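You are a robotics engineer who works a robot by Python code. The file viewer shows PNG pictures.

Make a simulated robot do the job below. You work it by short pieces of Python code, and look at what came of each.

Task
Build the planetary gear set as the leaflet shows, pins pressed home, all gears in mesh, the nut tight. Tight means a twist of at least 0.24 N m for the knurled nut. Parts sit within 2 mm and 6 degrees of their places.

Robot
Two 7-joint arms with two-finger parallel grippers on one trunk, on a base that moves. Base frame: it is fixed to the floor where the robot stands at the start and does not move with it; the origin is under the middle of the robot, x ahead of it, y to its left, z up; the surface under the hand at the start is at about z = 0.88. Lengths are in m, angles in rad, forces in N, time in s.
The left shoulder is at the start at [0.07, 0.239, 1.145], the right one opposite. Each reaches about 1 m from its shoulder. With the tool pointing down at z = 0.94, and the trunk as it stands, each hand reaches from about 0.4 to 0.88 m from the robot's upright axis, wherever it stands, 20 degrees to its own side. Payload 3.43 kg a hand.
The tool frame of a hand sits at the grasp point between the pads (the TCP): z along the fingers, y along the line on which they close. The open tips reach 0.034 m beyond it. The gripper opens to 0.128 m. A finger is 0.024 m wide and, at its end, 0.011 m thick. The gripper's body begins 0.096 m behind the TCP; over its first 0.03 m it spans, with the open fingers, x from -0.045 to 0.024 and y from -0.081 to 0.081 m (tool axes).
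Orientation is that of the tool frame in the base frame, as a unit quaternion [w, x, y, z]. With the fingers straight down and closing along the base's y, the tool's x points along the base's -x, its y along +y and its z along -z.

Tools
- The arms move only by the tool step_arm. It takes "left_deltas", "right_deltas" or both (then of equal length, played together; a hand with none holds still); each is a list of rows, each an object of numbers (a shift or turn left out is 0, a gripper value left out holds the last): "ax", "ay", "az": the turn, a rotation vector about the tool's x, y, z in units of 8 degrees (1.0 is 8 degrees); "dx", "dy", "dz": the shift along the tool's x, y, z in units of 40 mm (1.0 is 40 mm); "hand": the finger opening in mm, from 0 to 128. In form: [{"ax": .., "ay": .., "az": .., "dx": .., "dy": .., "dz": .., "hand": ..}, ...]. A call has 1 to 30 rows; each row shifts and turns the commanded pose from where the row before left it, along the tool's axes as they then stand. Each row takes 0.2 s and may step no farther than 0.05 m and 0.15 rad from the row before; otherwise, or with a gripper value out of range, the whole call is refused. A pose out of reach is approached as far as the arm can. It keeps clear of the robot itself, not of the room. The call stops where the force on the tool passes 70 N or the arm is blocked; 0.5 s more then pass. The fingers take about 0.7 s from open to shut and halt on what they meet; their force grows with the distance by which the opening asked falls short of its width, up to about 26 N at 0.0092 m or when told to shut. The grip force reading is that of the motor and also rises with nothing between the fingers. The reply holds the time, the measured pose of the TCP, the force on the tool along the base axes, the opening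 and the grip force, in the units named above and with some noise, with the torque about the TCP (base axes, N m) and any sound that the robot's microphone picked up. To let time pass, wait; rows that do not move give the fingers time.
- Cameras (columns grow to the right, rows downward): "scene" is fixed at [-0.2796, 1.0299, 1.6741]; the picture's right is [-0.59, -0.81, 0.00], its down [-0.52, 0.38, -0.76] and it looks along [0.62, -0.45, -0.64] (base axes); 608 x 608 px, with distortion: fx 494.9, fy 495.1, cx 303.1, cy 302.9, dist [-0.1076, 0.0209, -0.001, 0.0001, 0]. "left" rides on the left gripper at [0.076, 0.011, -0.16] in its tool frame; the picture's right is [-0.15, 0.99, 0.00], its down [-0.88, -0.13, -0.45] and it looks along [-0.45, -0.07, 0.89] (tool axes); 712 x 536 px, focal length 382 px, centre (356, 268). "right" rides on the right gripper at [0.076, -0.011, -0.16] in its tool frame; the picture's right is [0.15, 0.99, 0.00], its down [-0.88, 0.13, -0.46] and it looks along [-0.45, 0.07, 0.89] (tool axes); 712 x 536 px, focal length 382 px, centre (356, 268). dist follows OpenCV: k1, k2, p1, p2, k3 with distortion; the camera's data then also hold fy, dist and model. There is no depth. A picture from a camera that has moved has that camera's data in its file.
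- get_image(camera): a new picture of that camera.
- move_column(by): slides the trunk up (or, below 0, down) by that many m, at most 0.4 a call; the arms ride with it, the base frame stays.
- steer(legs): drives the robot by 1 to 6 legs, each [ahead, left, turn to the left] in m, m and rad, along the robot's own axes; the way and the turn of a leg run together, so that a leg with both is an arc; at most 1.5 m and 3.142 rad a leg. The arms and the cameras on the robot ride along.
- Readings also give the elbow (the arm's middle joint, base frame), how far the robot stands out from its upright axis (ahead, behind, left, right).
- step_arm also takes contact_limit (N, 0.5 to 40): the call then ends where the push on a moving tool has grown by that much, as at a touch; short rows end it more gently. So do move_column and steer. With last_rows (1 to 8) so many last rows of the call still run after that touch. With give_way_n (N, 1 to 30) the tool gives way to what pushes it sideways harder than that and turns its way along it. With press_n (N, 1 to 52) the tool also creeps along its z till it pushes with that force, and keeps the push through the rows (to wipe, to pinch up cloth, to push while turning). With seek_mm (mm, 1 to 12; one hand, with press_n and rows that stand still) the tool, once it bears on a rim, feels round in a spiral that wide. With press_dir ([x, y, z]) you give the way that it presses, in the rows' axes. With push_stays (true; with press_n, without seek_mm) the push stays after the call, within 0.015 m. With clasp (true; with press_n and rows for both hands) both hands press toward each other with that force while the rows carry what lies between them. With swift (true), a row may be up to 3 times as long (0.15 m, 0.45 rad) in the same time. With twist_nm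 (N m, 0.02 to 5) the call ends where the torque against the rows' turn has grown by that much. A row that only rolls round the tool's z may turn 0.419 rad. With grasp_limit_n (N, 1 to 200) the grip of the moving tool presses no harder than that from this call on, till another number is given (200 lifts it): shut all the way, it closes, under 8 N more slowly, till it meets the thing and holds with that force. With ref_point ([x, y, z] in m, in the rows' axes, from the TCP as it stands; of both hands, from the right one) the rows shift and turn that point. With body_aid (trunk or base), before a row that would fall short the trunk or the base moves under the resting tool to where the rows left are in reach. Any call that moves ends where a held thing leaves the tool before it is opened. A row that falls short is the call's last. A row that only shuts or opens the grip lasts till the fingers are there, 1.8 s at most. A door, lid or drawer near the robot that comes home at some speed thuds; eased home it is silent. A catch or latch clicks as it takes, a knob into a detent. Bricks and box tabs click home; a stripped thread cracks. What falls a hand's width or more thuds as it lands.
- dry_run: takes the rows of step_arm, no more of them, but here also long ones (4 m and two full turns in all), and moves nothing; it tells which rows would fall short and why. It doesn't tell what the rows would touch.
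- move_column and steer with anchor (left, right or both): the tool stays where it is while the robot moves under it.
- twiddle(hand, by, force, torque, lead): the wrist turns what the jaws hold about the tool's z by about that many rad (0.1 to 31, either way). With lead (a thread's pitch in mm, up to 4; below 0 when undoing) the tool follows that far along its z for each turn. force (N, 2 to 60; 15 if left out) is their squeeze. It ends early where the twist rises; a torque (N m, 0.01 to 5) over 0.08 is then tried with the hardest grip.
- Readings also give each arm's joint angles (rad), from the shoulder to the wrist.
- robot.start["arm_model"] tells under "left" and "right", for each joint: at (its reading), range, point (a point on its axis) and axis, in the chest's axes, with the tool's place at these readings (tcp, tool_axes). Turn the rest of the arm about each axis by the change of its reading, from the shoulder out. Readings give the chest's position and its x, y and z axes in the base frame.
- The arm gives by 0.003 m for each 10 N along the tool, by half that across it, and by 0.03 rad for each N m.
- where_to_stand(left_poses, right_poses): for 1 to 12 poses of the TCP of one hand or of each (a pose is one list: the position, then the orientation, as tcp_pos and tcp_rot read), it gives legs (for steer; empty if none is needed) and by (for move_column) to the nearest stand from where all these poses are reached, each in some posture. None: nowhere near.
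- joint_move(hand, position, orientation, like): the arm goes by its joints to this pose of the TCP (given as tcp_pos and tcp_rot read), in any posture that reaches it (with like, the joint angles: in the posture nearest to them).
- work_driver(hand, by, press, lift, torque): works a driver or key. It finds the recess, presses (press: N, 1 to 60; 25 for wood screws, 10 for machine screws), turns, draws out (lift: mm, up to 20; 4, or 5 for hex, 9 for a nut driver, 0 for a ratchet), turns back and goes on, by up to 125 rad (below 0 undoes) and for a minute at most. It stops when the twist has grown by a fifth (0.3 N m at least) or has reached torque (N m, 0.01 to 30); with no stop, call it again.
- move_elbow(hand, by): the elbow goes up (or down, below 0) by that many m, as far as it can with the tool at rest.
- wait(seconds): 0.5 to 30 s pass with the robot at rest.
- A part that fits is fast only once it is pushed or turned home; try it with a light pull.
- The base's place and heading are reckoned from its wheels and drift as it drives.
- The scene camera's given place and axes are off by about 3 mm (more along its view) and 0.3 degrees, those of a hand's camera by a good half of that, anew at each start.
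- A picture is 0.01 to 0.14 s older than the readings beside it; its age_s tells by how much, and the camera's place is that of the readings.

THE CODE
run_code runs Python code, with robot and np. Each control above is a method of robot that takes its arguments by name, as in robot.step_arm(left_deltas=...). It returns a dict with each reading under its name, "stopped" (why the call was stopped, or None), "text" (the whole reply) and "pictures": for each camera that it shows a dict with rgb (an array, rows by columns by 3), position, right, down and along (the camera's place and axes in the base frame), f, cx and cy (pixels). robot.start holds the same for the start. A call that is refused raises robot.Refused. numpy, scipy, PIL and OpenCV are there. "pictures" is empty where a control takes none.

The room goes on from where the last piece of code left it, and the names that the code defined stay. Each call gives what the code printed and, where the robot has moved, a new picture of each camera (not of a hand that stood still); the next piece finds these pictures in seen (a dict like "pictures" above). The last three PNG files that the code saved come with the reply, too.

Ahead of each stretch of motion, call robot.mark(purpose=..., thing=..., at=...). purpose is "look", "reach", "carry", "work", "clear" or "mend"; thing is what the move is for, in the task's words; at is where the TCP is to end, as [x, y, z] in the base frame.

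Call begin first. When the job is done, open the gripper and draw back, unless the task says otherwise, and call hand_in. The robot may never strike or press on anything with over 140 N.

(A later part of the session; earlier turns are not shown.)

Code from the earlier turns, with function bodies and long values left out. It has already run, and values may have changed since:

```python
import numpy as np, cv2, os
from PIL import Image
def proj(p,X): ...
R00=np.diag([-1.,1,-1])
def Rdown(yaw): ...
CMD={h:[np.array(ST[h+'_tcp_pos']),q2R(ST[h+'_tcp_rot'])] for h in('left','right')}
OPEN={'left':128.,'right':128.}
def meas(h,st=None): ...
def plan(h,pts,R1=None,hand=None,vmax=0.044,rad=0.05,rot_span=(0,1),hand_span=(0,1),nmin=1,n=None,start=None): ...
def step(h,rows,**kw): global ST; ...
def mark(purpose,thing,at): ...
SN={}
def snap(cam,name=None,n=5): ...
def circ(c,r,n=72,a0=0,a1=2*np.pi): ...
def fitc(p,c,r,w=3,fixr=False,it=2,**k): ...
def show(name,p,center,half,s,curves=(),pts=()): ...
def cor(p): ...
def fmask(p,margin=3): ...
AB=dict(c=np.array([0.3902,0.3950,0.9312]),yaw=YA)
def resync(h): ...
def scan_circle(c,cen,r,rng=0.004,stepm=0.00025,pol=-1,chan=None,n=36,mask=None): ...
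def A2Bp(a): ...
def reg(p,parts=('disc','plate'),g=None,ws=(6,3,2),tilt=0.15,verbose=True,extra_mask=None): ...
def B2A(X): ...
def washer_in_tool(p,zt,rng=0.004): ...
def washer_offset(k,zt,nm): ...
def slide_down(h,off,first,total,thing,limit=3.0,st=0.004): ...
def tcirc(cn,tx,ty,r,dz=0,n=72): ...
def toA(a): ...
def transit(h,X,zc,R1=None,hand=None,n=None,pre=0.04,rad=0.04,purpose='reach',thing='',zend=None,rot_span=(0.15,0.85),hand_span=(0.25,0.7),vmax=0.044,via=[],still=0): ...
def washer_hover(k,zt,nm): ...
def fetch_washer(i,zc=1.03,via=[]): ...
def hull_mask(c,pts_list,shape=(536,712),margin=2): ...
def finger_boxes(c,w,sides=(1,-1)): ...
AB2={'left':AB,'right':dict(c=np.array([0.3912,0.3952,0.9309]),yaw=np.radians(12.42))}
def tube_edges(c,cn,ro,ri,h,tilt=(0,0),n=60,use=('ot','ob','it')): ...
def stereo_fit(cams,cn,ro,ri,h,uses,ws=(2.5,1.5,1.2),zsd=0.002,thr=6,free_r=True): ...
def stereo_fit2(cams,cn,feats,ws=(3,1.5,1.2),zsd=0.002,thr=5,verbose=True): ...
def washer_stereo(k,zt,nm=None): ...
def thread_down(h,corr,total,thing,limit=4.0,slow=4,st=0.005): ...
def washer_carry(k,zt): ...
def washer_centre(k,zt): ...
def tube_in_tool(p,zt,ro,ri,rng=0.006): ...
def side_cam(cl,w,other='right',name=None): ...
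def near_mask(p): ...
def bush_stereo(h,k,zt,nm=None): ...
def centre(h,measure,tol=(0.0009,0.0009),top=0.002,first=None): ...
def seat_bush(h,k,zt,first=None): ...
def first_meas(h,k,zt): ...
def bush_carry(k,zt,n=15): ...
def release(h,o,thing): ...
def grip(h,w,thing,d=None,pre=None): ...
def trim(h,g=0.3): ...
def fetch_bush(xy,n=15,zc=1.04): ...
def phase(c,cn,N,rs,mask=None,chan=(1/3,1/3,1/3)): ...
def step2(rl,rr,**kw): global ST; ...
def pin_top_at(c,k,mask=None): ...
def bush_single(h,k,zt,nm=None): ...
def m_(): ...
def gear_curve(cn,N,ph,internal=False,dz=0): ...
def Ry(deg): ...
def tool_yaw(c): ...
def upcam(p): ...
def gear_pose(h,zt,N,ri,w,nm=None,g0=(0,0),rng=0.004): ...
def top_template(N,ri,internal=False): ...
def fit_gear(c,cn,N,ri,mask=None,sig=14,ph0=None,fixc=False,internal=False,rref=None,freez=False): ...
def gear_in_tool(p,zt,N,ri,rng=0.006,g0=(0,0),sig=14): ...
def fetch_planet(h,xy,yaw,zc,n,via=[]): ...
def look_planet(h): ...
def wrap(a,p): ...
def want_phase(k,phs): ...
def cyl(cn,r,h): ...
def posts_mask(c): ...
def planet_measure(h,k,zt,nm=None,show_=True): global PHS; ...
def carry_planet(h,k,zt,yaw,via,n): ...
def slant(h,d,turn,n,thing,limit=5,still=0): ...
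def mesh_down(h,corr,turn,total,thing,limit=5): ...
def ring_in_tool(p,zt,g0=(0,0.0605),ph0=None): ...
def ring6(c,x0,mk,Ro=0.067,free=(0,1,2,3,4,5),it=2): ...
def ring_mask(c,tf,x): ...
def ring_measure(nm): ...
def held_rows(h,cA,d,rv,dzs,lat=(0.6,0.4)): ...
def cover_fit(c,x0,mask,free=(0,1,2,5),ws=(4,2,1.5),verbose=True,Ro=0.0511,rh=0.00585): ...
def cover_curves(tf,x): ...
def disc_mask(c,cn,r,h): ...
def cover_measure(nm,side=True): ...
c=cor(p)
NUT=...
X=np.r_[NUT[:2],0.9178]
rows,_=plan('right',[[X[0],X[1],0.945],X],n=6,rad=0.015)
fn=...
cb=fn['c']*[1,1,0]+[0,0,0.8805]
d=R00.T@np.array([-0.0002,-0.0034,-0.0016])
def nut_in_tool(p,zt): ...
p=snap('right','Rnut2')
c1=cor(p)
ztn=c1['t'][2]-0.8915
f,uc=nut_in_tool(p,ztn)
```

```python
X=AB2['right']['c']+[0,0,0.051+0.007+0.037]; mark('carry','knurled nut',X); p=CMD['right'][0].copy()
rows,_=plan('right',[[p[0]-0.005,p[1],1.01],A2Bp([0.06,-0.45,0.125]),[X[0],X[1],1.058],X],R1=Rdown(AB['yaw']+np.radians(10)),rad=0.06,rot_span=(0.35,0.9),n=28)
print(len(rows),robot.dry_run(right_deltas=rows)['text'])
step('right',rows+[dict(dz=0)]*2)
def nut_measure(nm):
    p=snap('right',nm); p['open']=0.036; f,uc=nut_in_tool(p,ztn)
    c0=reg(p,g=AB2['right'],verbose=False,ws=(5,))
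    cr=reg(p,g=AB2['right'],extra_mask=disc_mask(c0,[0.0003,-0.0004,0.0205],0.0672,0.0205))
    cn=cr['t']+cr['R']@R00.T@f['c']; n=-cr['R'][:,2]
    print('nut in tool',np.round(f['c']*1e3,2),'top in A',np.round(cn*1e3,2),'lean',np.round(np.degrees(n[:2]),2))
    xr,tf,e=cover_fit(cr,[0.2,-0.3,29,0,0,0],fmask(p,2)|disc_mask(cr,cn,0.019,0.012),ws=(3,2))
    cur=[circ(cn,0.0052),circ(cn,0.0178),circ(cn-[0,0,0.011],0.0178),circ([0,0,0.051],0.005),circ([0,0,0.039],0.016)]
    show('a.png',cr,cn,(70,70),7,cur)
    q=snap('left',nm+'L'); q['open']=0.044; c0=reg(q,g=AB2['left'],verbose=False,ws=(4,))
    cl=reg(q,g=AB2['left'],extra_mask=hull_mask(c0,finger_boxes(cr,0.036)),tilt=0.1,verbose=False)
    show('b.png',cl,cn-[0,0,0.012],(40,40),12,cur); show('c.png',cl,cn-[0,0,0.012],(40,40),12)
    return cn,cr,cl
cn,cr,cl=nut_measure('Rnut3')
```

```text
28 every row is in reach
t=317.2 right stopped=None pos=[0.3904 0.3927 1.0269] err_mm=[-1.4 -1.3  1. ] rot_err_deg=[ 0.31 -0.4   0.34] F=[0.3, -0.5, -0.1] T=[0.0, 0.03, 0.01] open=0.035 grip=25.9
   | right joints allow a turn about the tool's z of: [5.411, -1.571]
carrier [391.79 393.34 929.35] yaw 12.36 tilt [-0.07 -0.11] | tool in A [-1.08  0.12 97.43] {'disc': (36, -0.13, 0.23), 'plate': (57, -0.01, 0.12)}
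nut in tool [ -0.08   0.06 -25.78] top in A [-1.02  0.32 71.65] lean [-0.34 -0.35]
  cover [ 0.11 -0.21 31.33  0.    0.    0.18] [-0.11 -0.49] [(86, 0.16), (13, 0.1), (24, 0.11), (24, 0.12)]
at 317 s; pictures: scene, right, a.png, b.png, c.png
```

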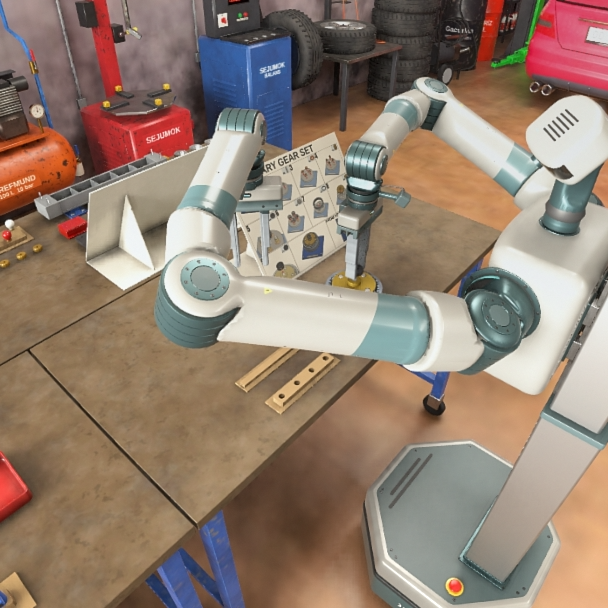

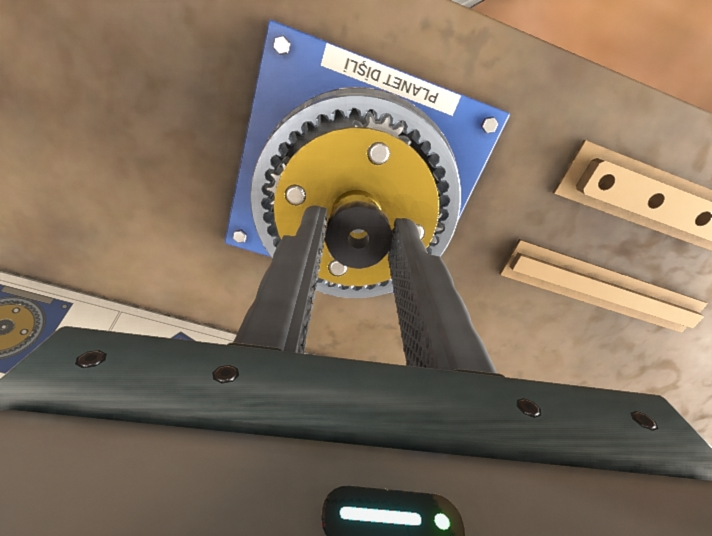

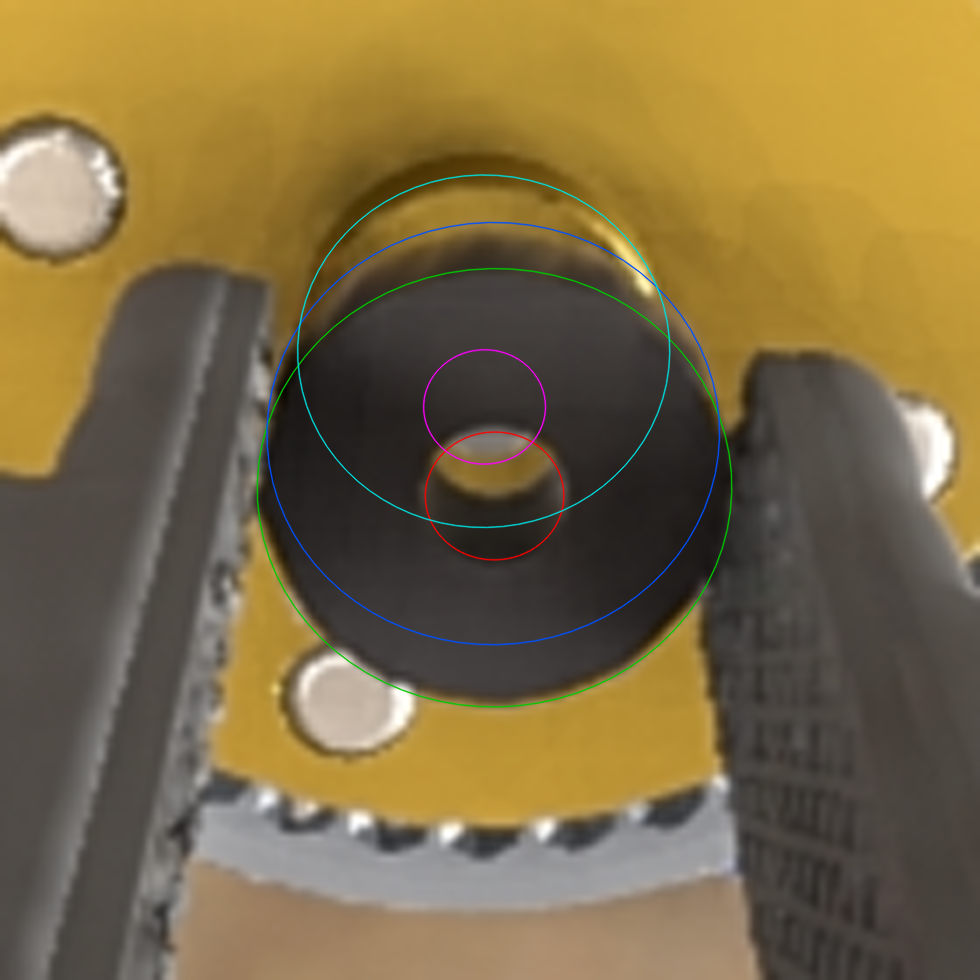

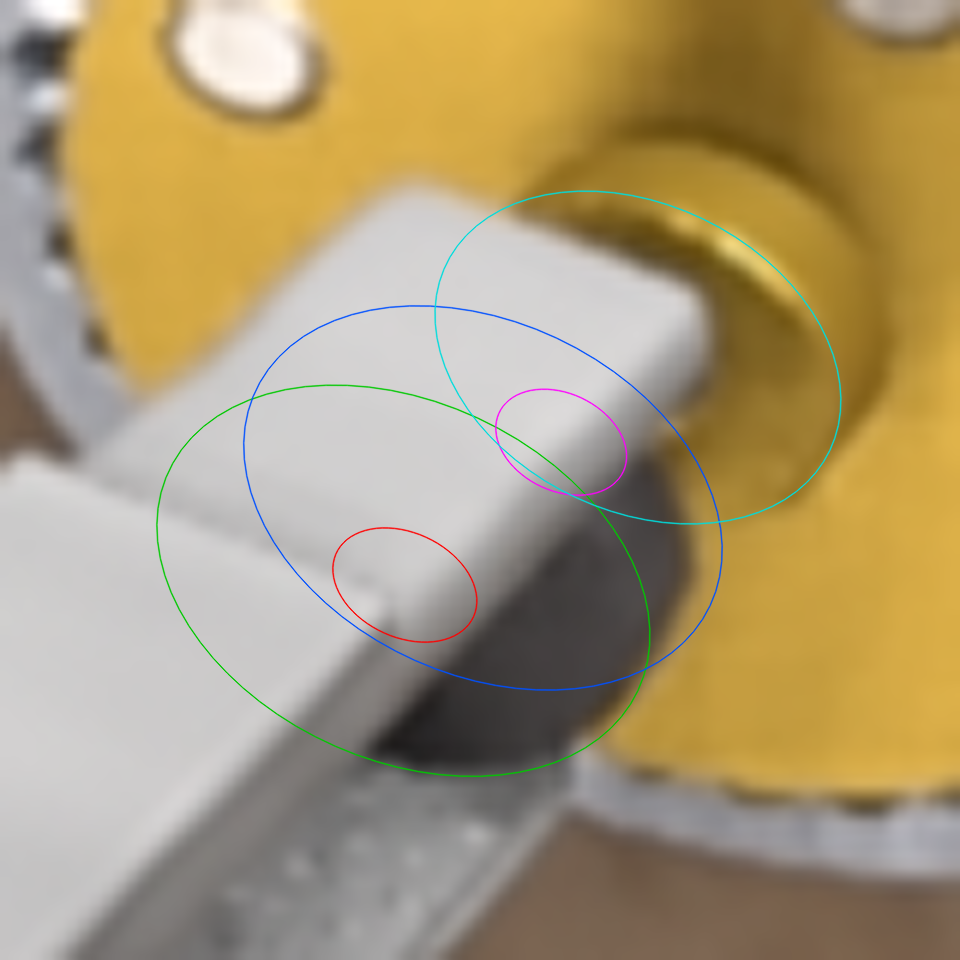

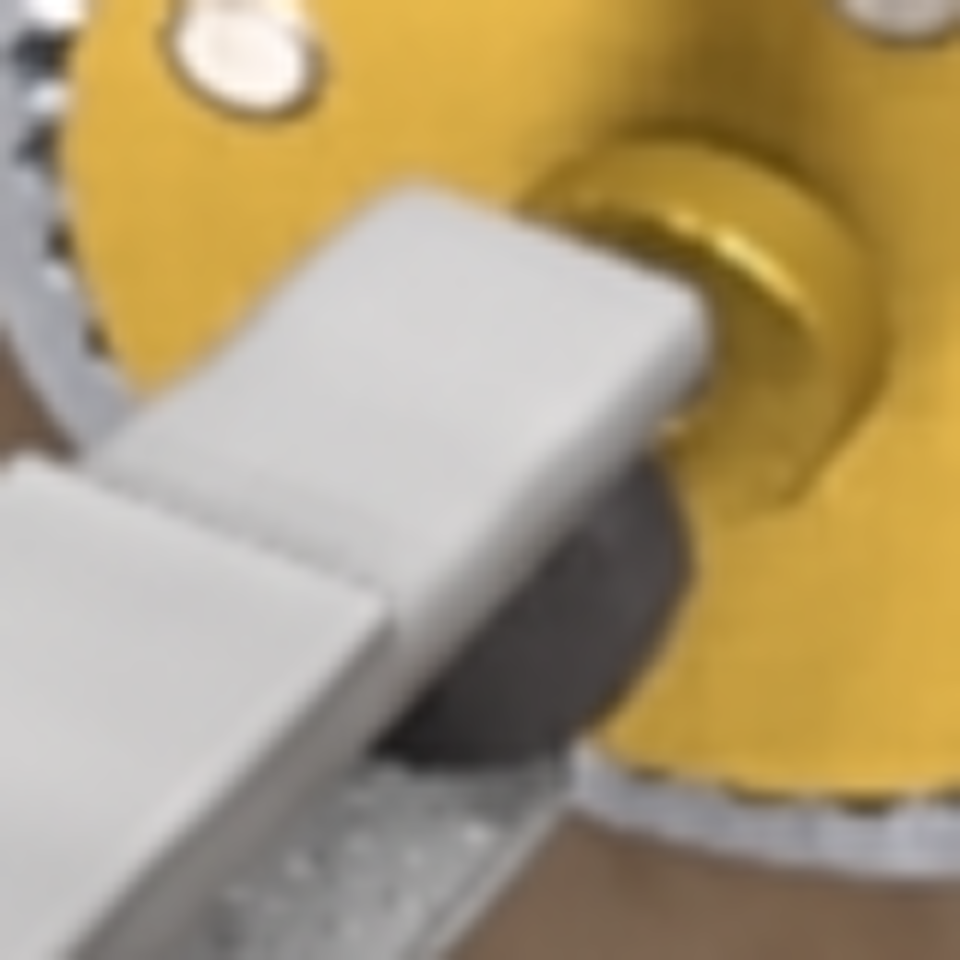

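```python
rows,pe=held_rows('right',cn-cr['t'],[0.0006,-0.0003],[-0.2,0.2,0],[0.002,0.002]+[0.0015]*6)
mark('carry','knurled nut',pe); r=step('right',rows,contact_limit=3.5)
if r['stopped']: resync('right')
cn,cr,cl=nut_measure('Rnut4')
```

```text
t=319.7 right stopped=stopped in row 8 (right hand): the force on the tool changed by as much as was asked; the commanded pose now lies on the row's line, as far along as the tool got pos=[0.3905 0.3934 1.015 ] err_mm=[-2.02 -0.54  2.1 ] rot_err_deg=[ 0.67 -0.53  0.34] F=[2.0, 1.5, -0.3] T=[0.04, -0.05, 0.02] open=0.035 grip=26.2
   | right joints allow a turn about the tool's z of: [5.411, -1.571]
   | stopped in row 8 (right hand): the force on the tool changed by as much as was asked; the commanded pose now lies on the row's line, as far along as the tool got
carrier [390.73 393.81 930.84] yaw 12.37 tilt [-0.02 -0.08] | tool in A [ 0.23 -0.03 84.43] {'disc': (34, -0.12, 0.25), 'plate': (56, -0.0, 0.13)}
nut in tool [  0.06   0.05 -25.78] top in A [ 0.45  0.2  58.65] lean [-0.38 -0.39]
  cover [ 0.08 -0.28 30.96  0.    0.    0.15] [-0.12 -0.51] [(84, 0.18), (19, 0.05), (3, 0.05), (24, 0.12), (22, 0.1)]
at 320 s; pictures: scene, right, a.png, b.png, c.png
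```

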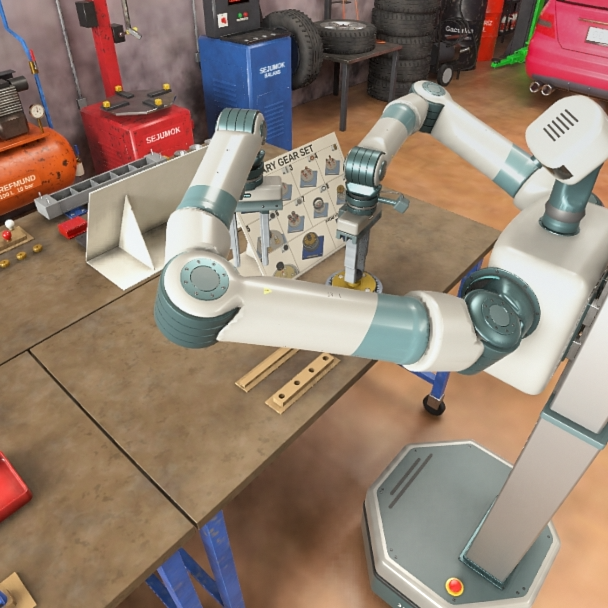

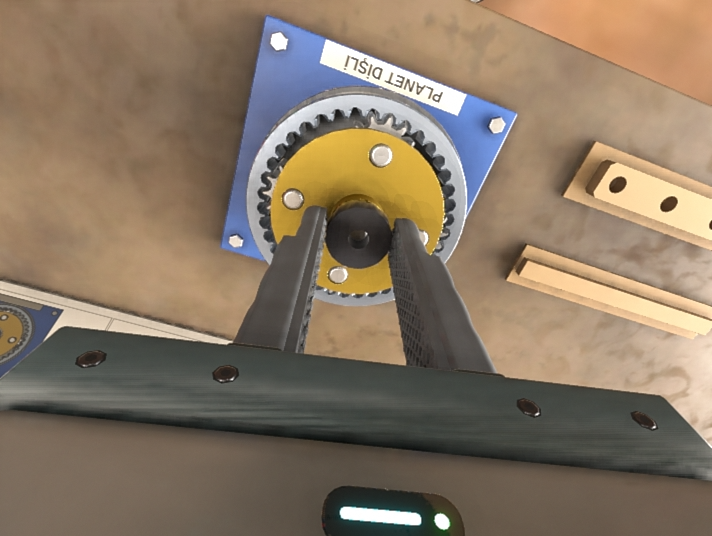

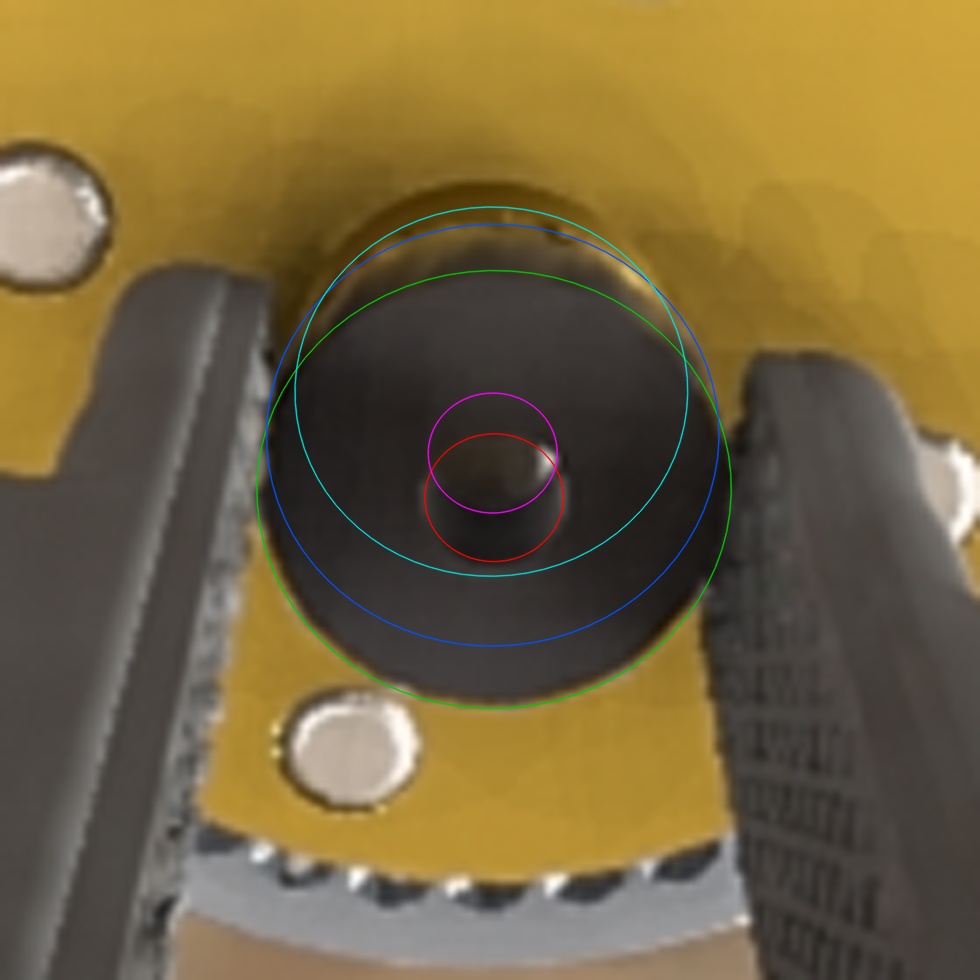

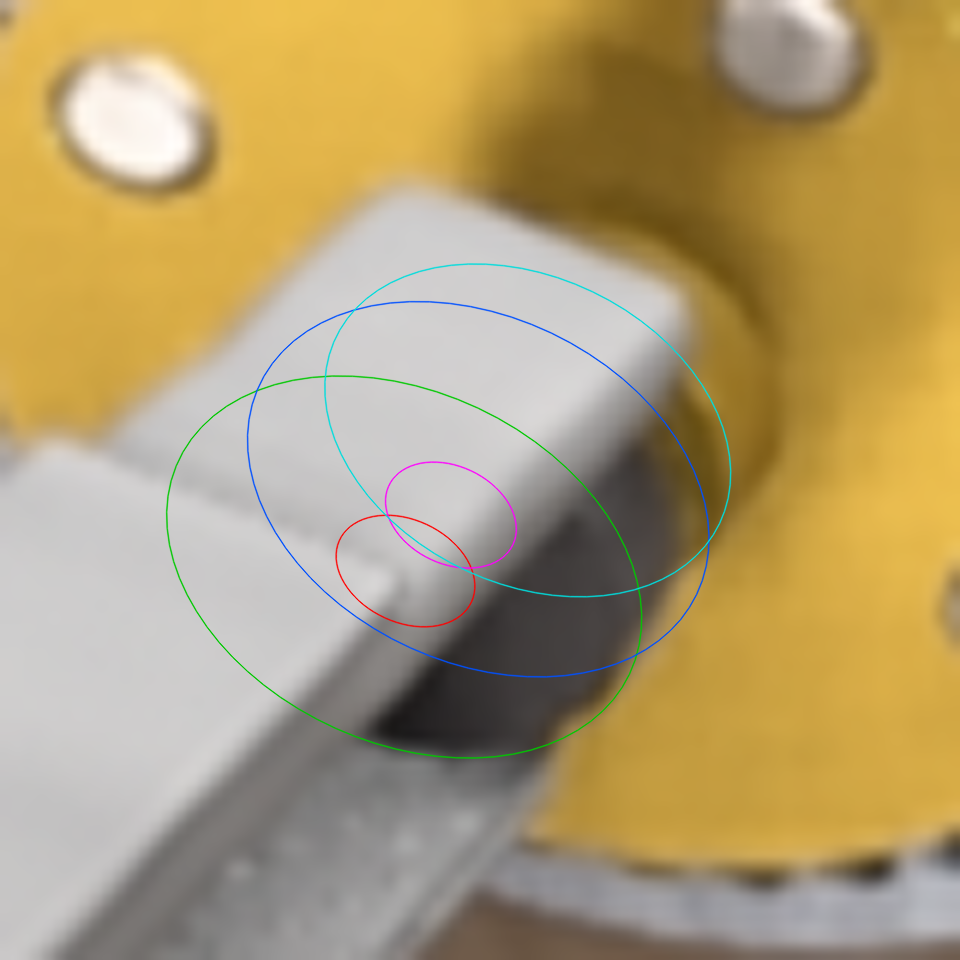

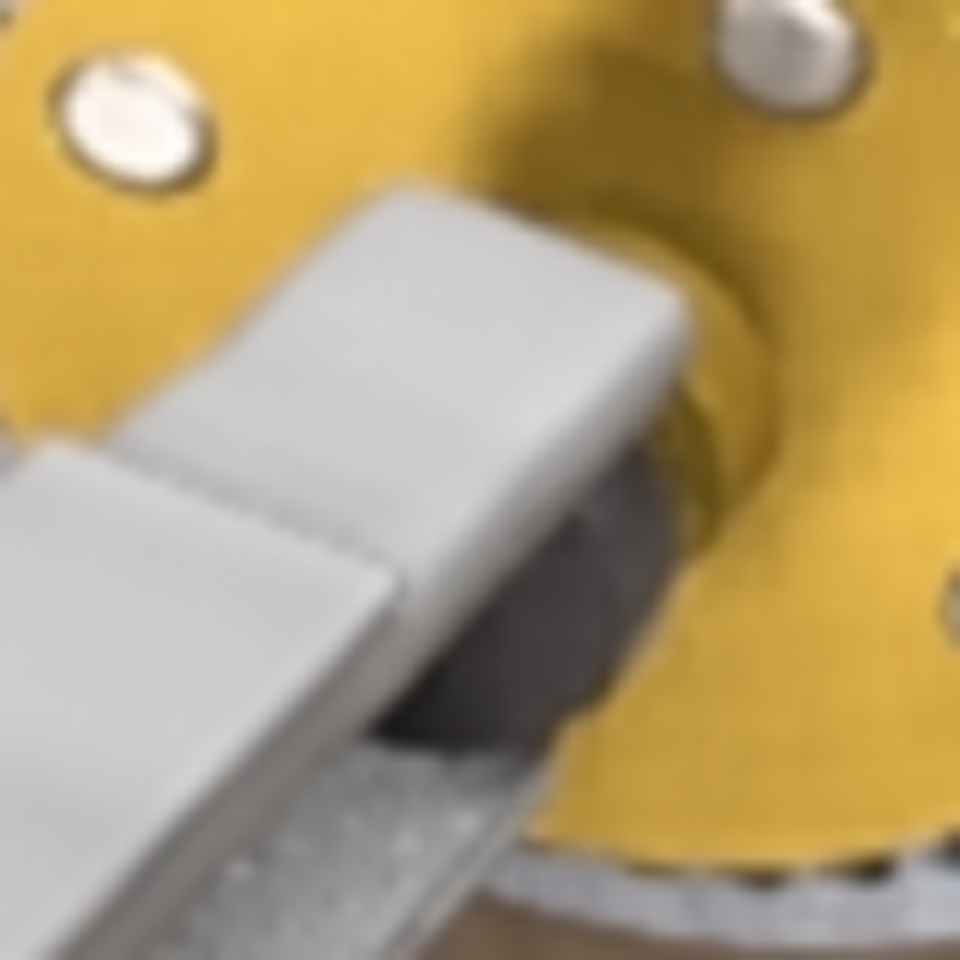

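```python
mark('work','knurled nut',meas('right')[0]-[0,0,0.0015])
r=robot.twiddle(hand='right',by=6.3,force=15,torque=0.33,lead=1.5); ST=r; print(r['text'])
CMD['right']=[meas('right')[0].copy(),meas('right')[1].copy()]; OPEN['right']=r['right_opening']*1e3
p=snap('right','Rnut5'); p['open']=r['right_opening']; cr=reg(p,g=AB2['right'],extra_mask=disc_mask(reg(p,g=AB2['right'],verbose=False,ws=(5,)),[0.0003,-0.0004,0.0205],0.0672,0.0205))
show('a.png',cr,[0,0,0.056],(70,70),7,[circ([0,0,0.0565],0.0052),circ([0,0,0.0565],0.0175)])
q=snap('left','Rnut5L'); q['open']=0.044; c0=reg(q,g=AB2['left'],verbose=False,ws=(4,)); cl=reg(q,g=AB2['left'],extra_mask=hull_mask(c0,finger_boxes(cr,p['open'])),tilt=0.1,verbose=False)
show('b.png',cl,[0,0,0.046],(40,40),12)
```

```text
time_s: 338.3
left_tcp_pos: [0.4356, 0.6366, 1.1271]
left_tcp_rot: [0.003, 0.269, 0.963, -0.002]
left_wrist_force: [-0.6, -0.3, 0.4]
left_mean force: [-0.18, 0.03, 0.04]
left_torque: [-0.02, 0.01, 0.0]
left_opening: 0.0434
left_grip_force: 0.1
left_joint angles: [2.042, 0.923, -1.576, 1.911, 1.969, -1.813, 0.276]
left_elbow: [0.1851, 0.8528, 1.2711]
right_tcp_pos: [0.3912, 0.3938, 1.013]
right_tcp_rot: [0.002, 0.982, 0.19, 0.001]
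right_wrist_force: [-0.2, 0.0, -0.4]
right_mean force: [-0.16, -0.22, -0.08]
right_torque: [0.0, -0.01, 0.02]
right_opening: 0.0543
right_grip_force: 0.0
right_joint angles: [2.129, 0.094, -1.834, 1.988, -1.117, 1.192, 1.56]
right_elbow: [0.4739, 0.0853, 1.3638]
trunk travel left (down, up): [-0.624, 0.316]
robot x, y, heading: [-0.0095, 0.2362, 0.214]
stands out: [0.582, 0.299, 0.636, 0.323]
chest position: [-0.0045, 0.2364, 1.143]
chest axes: [[0.9768, 0.214, -0.0039], [-0.214, 0.9768, -0.0016], [0.0035, 0.0024, 1.0]]
fingers rolled: 6.301
strokes: 3
carrier [390.77 393.11 931.  ] yaw 12.24 tilt [-0.1   0.09] | tool in A [ 0.   -0.14 81.84] {'disc': (38, -0.12, 0.13), 'plate': (73, 0.01, 0.13)}
at 338 s; pictures: scene, right, a.png, b.png
```

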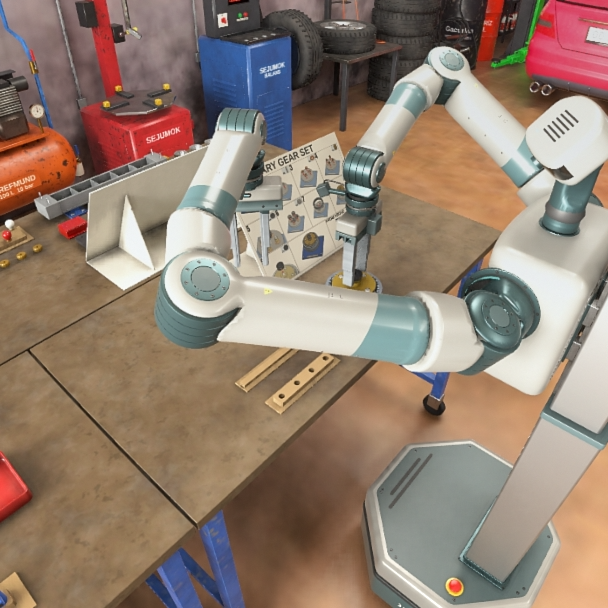

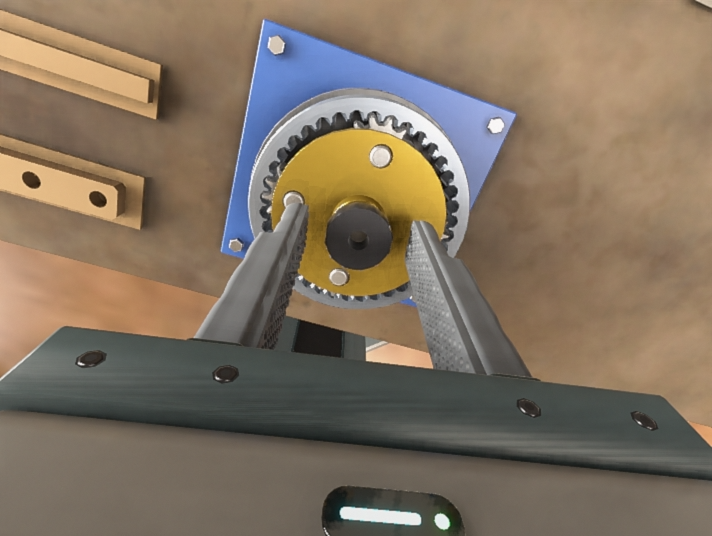

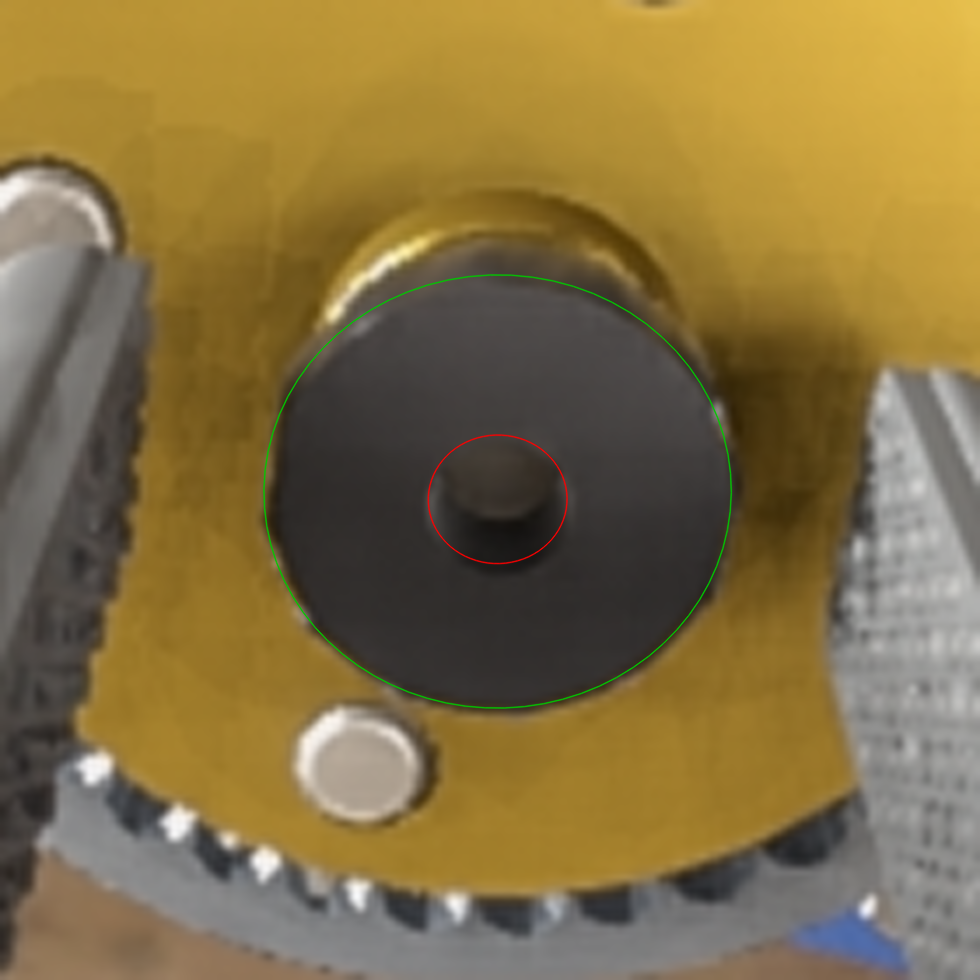

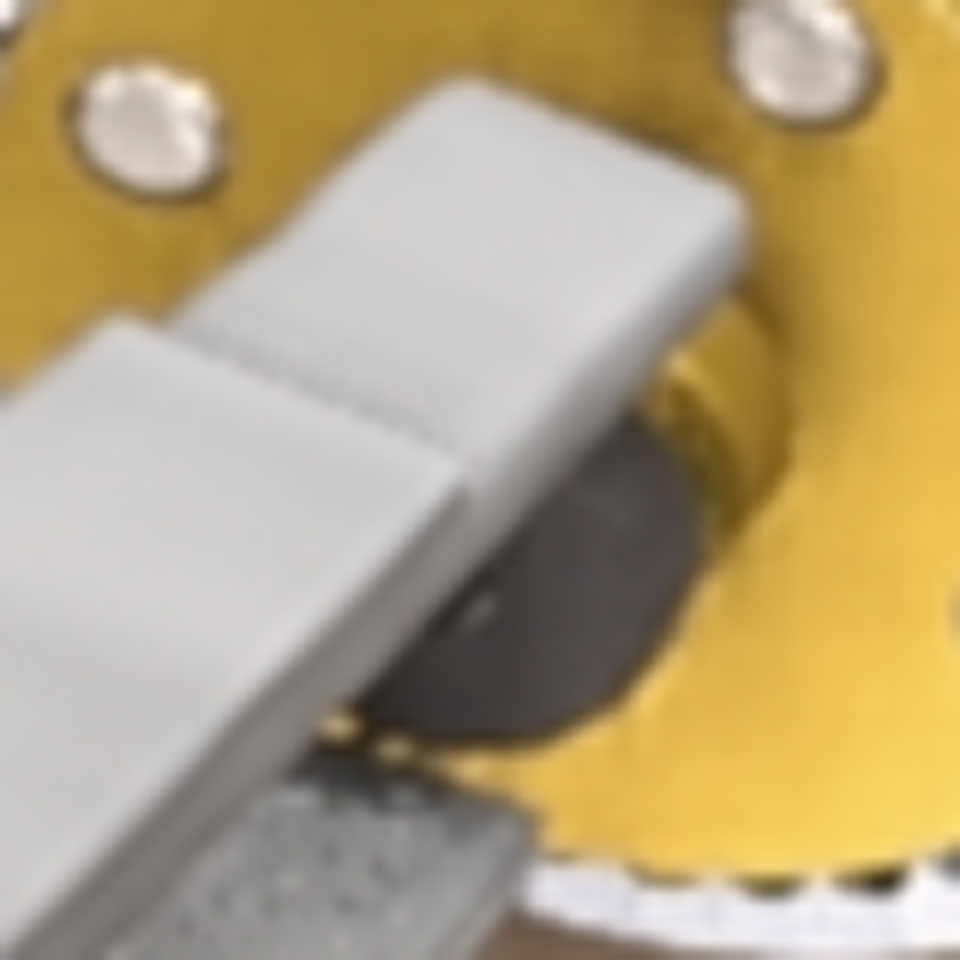

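```python
mark('work','knurled nut',meas('right')[0]-[0,0,0.006])
r=robot.twiddle(hand='right',by=31,force=15,torque=0.33,lead=1.5); ST=r
print('\n'.join(l for l in r['text'].split('\n') if not l.startswith(('left','chest','trunk','stands'))), r['stopped'])
CMD['right']=[meas('right')[0].copy(),meas('right')[1].copy()]; OPEN['right']=r['right_opening']*1e3
def nut_look(nm,z):
    p=snap('right',nm); p['open']=ST['right_opening']; cr=reg(p,g=AB2['right'],extra_mask=disc_mask(reg(p,g=AB2['right'],verbose=False,ws=(5,)),[0.0003,-0.0004,0.0205],0.0672,0.0205))
    show('a.png',cr,[0,0,z],(70,70),7,[circ([0,0,z],0.0052),circ([0,0,z],0.0175)])
    q=snap('left',nm+'L'); q['open']=0.044; c0=reg(q,g=AB2['left'],verbose=False,ws=(4,)); cl=reg(q,g=AB2['left'],extra_mask=hull_mask(c0,finger_boxes(cr,p['open'])),tilt=0.1,verbose=False)
    show('b.png',cl,[0,0,0.046],(40,40),12); return cr,cl
cr,cl=nut_look('Rnut6',0.051)
```

```text
time_s: 400.3
right_tcp_pos: [0.3903, 0.3948, 1.0079]
right_tcp_rot: [0.004, 0.716, -0.699, -0.003]
right_wrist_force: [0.1, 0.2, 0.0]
right_mean force: [0.41, 0.46, -0.15]
right_torque: [0.03, -0.01, 0.03]
right_opening: 0.0543
right_grip_force: 0.1
right_joint angles: [2.534, -0.126, -2.274, 1.986, -0.571, 0.738, 3.016]
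right_elbow: [0.3481, 0.1464, 1.4744]
robot x, y, heading: [-0.0096, 0.2362, 0.214]
fingers rolled: 17.628
strokes: 7 None
carrier [390.25 394.35 931.27] yaw 12.32 tilt [0.14 0.04] | tool in A [-0.44  0.22 76.48] {'disc': (37, -0.13, 0.13), 'plate': (50, 0.1, 0.11)}
at 400 s; pictures: scene, right, a.png, b.png
```

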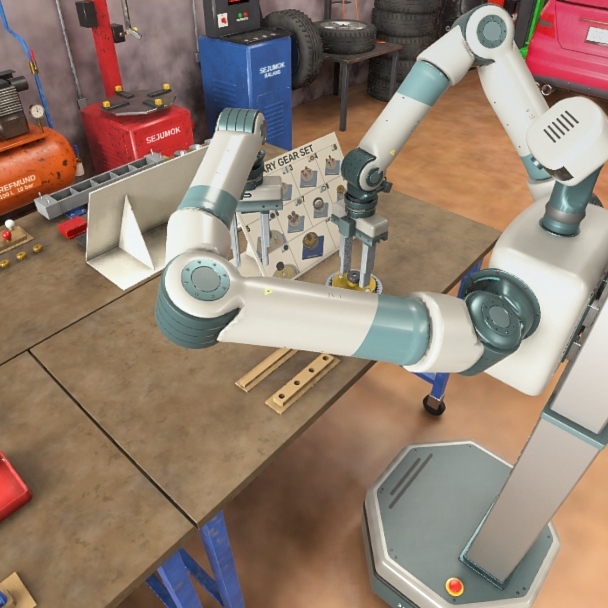

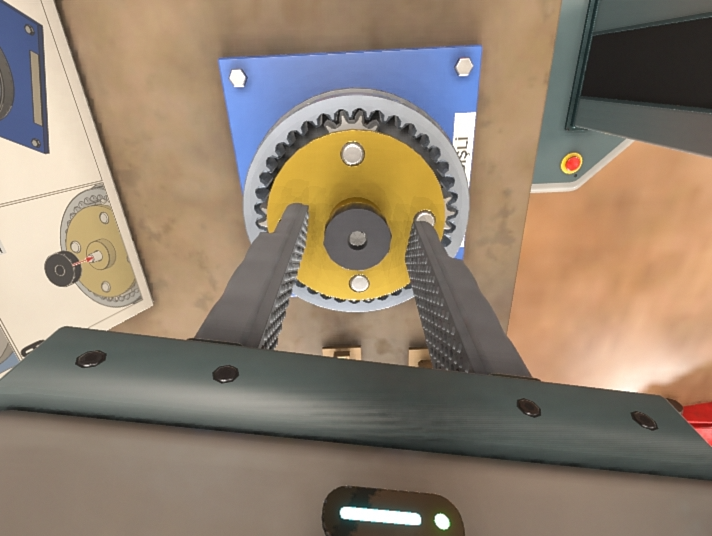

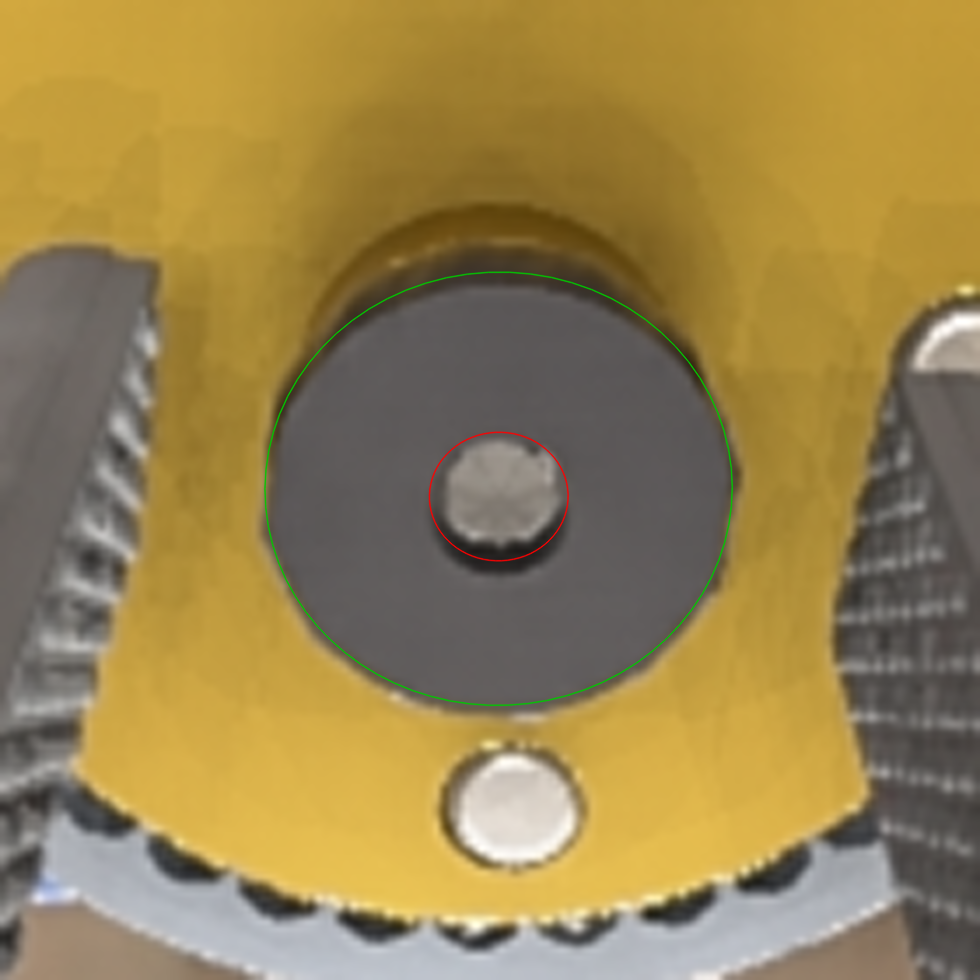

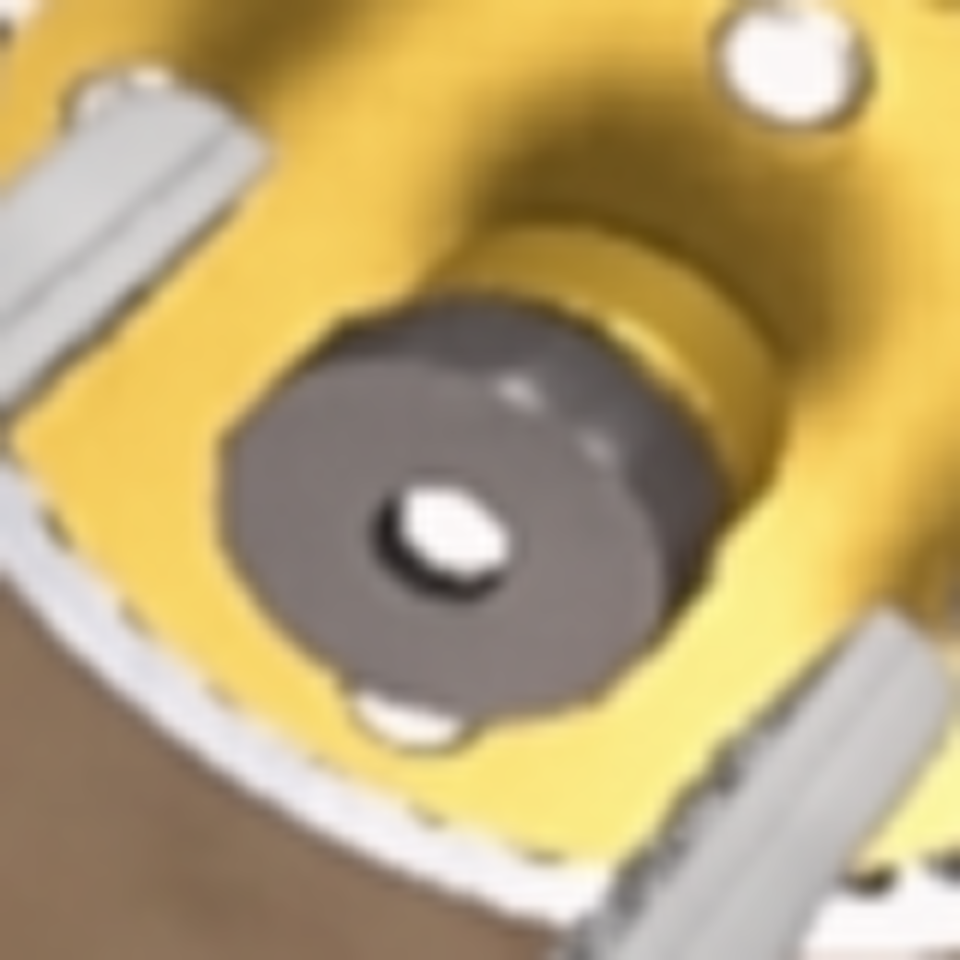

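```python
print(r['text'].split('chest axes')[1])
mark('work','knurled nut',meas('right')[0]-[0,0,0.003])
r=robot.twiddle(hand='right',by=17,force=15,torque=0.33,lead=1.5); ST=r
print('\n'.join(l for l in r['text'].split('\n') if not l.startswith(('left_','chest','trunk','stands'))), r['stopped'])
CMD['right']=[meas('right')[0].copy(),meas('right')[1].copy()]; OPEN['right']=r['right_opening']*1e3
cr,cl=nut_look('Rnut7',0.050)
```

```text
: [[0.9768, 0.2139, -0.0034], [-0.2139, 0.9768, -0.0018], [0.003, 0.0025, 1.0]]
fingers rolled: 17.628
strokes: 7
time_s: 436.9
right_tcp_pos: [0.3902, 0.3937, 1.0069]
right_tcp_rot: [0.002, 0.995, -0.097, -0.002]
right_wrist_force: [0.1, 0.2, -1.1]
right_mean force: [0.4, 0.24, 0.01]
right_torque: [-0.02, 0.04, -0.02]
right_opening: 0.0543
right_grip_force: 0.0
right_joint angles: [2.234, 0.056, -1.958, 1.99, -1.021, 1.054, 2.059]
right_elbow: [0.4501, 0.0955, 1.3972]
robot x, y, heading: [-0.0096, 0.2362, 0.214]
fingers rolled: 4.835
strokes: 4
stopped: the twist at the wrist rose to the torque asked for the twist at the wrist rose to the torque asked for
carrier [390.15 393.99 929.77] yaw 12.26 tilt [-0.01  0.1 ] | tool in A [-0.9  -0.27 76.4 ] {'disc': (38, -0.12, 0.25), 'plate': (77, 0.01, 0.12)}
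at 437 s; pictures: scene, right, a.png, b.png
```

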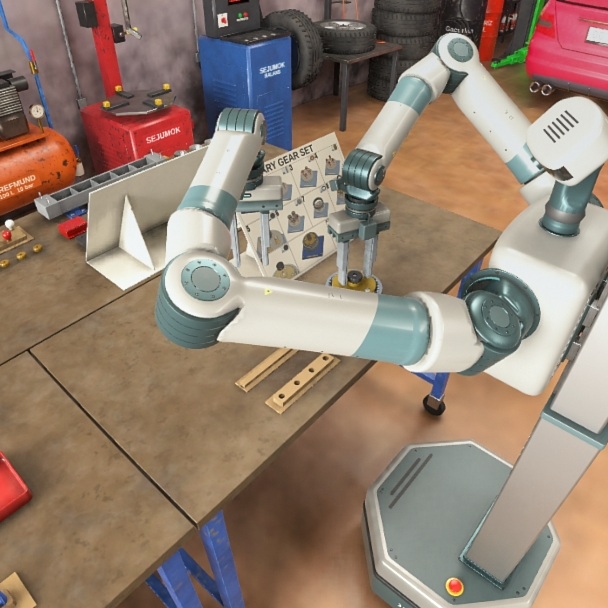

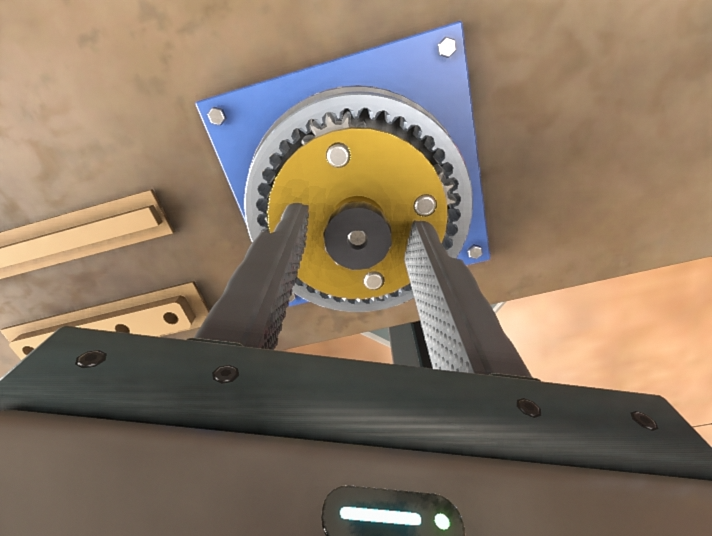

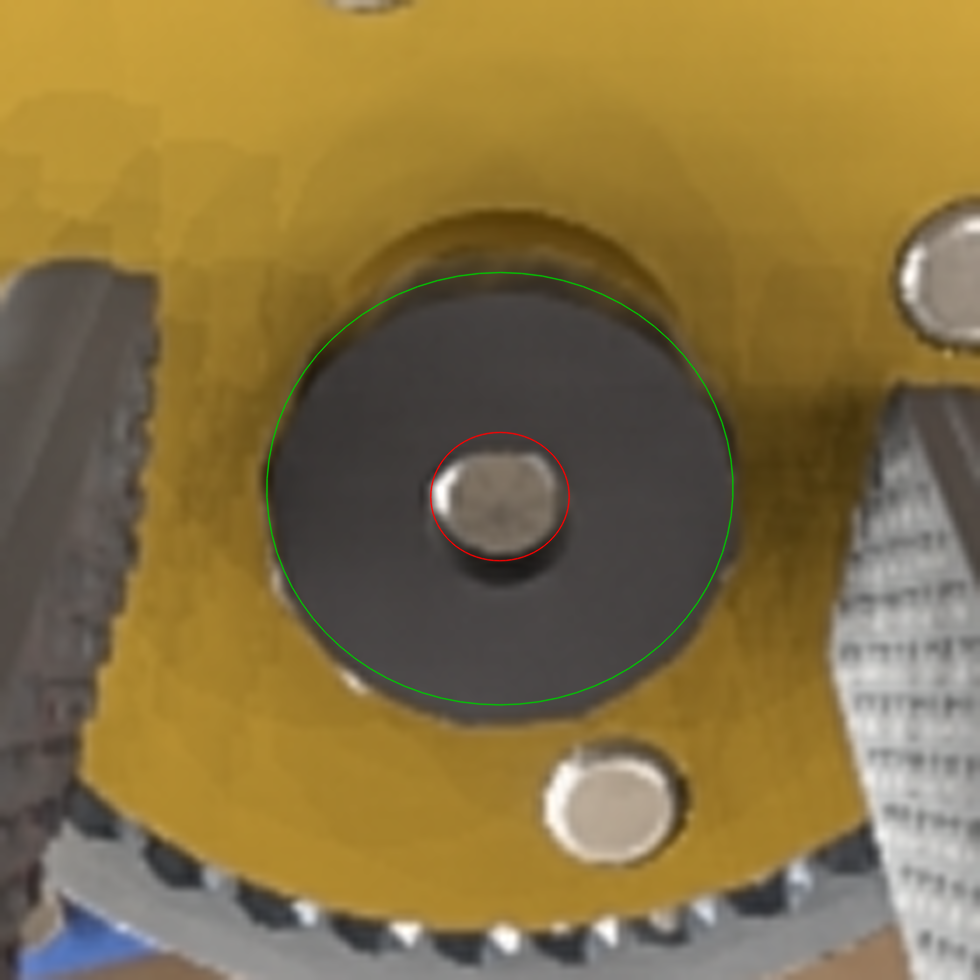

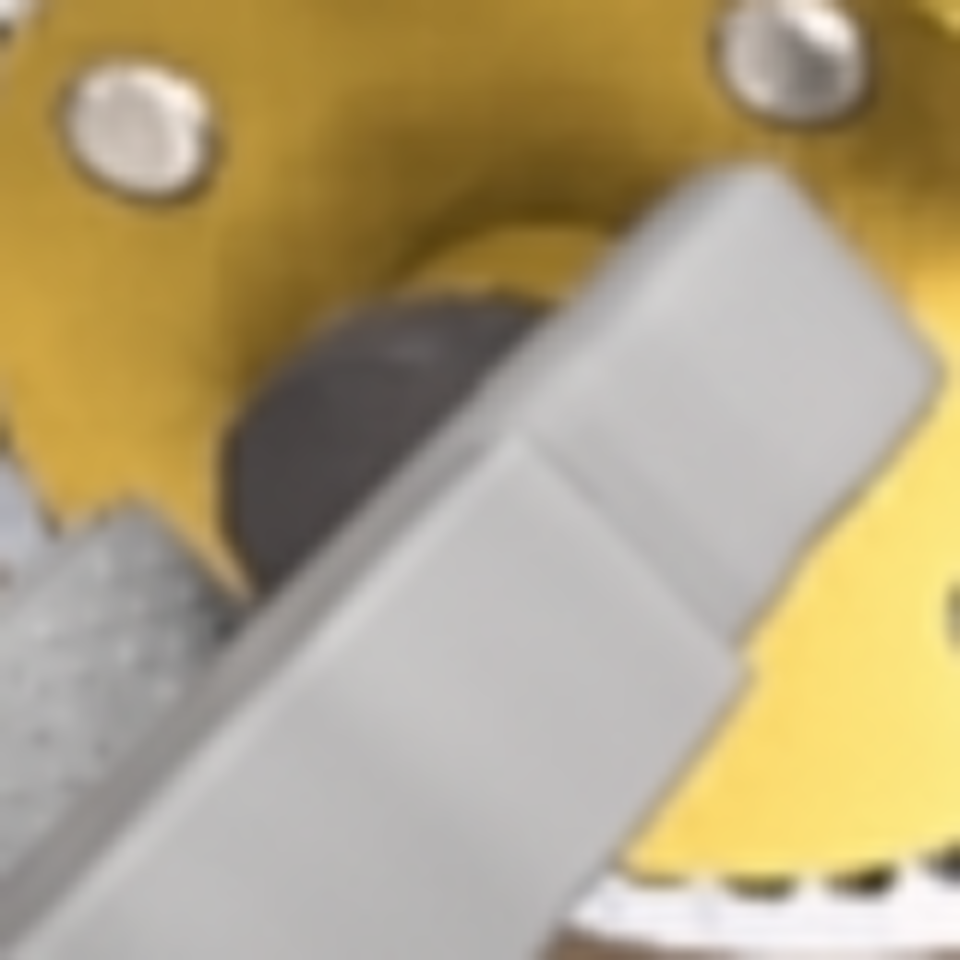

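```python
def regL(nm,extra=None):
    q=SN[nm]; return reg(q,g=AB2['left'],tilt=0.1,verbose=False,extra_mask=extra)
def regLR(nm):
    p=SN[nm]; cr=reg(p,g=AB2['right'],verbose=False,extra_mask=disc_mask(reg(p,g=AB2['right'],verbose=False,ws=(5,)),[0.0003,-0.0004,0.0205],0.0672,0.0205))
    q=SN[nm+'L']; c0=reg(q,g=AB2['left'],verbose=False,ws=(4,)); return cr,reg(q,g=AB2['left'],extra_mask=hull_mask(c0,finger_boxes(cr,p['open'])),tilt=0.1,verbose=False)
cA=regL('Lstep'); r6,l6=regLR('Rnut6'); r7,l7=regLR('Rnut7')
def crop(c,ctr,half=30,s=16,curves=()):
    u=proj(c,ctr)[0]; M=np.array([[s,0,half*s-u[0]*s],[0,s,half*s-u[1]*s]],float)
    im=cv2.warpAffine(c['rgb'],M,(2*half*s,2*half*s),flags=cv2.INTER_CUBIC).copy()
    cols=[(255,0,0),(0,200,0),(0,80,255),(255,0,255),(0,220,220)]
    for i,cv in enumerate(curves): cv2.polylines(im,[np.round((proj(c,cv)@M[:,:2].T+M[:,2])*16).astype(np.int32)],True,cols[i%5],1,cv2.LINE_AA,4)
    return im
cur=[circ([0,0,0.029],0.016),circ([0,0,0.039],0.016),circ([0,0,0.051],0.0045)]
cur2=cur[:2]+[circ([0,0,0.041],0.0177),circ([0,0,0.053],0.0177),circ([0,0,0.053],0.0052)]
ctr=[0,0,0.043]
Image.fromarray(np.hstack([crop(cA,ctr,30,11,cur),crop(cA,ctr,30,11)])).save('a.png')
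Image.fromarray(np.hstack([crop(l6,ctr,30,11,cur2),crop(l6,ctr,30,11)])).save('b.png')
Image.fromarray(np.hstack([crop(l7,ctr,30,11,cur2),crop(l7,ctr,30,11)])).save('c.png')
```

```text
at 437 s; pictures: a.png, b.png, c.png
```

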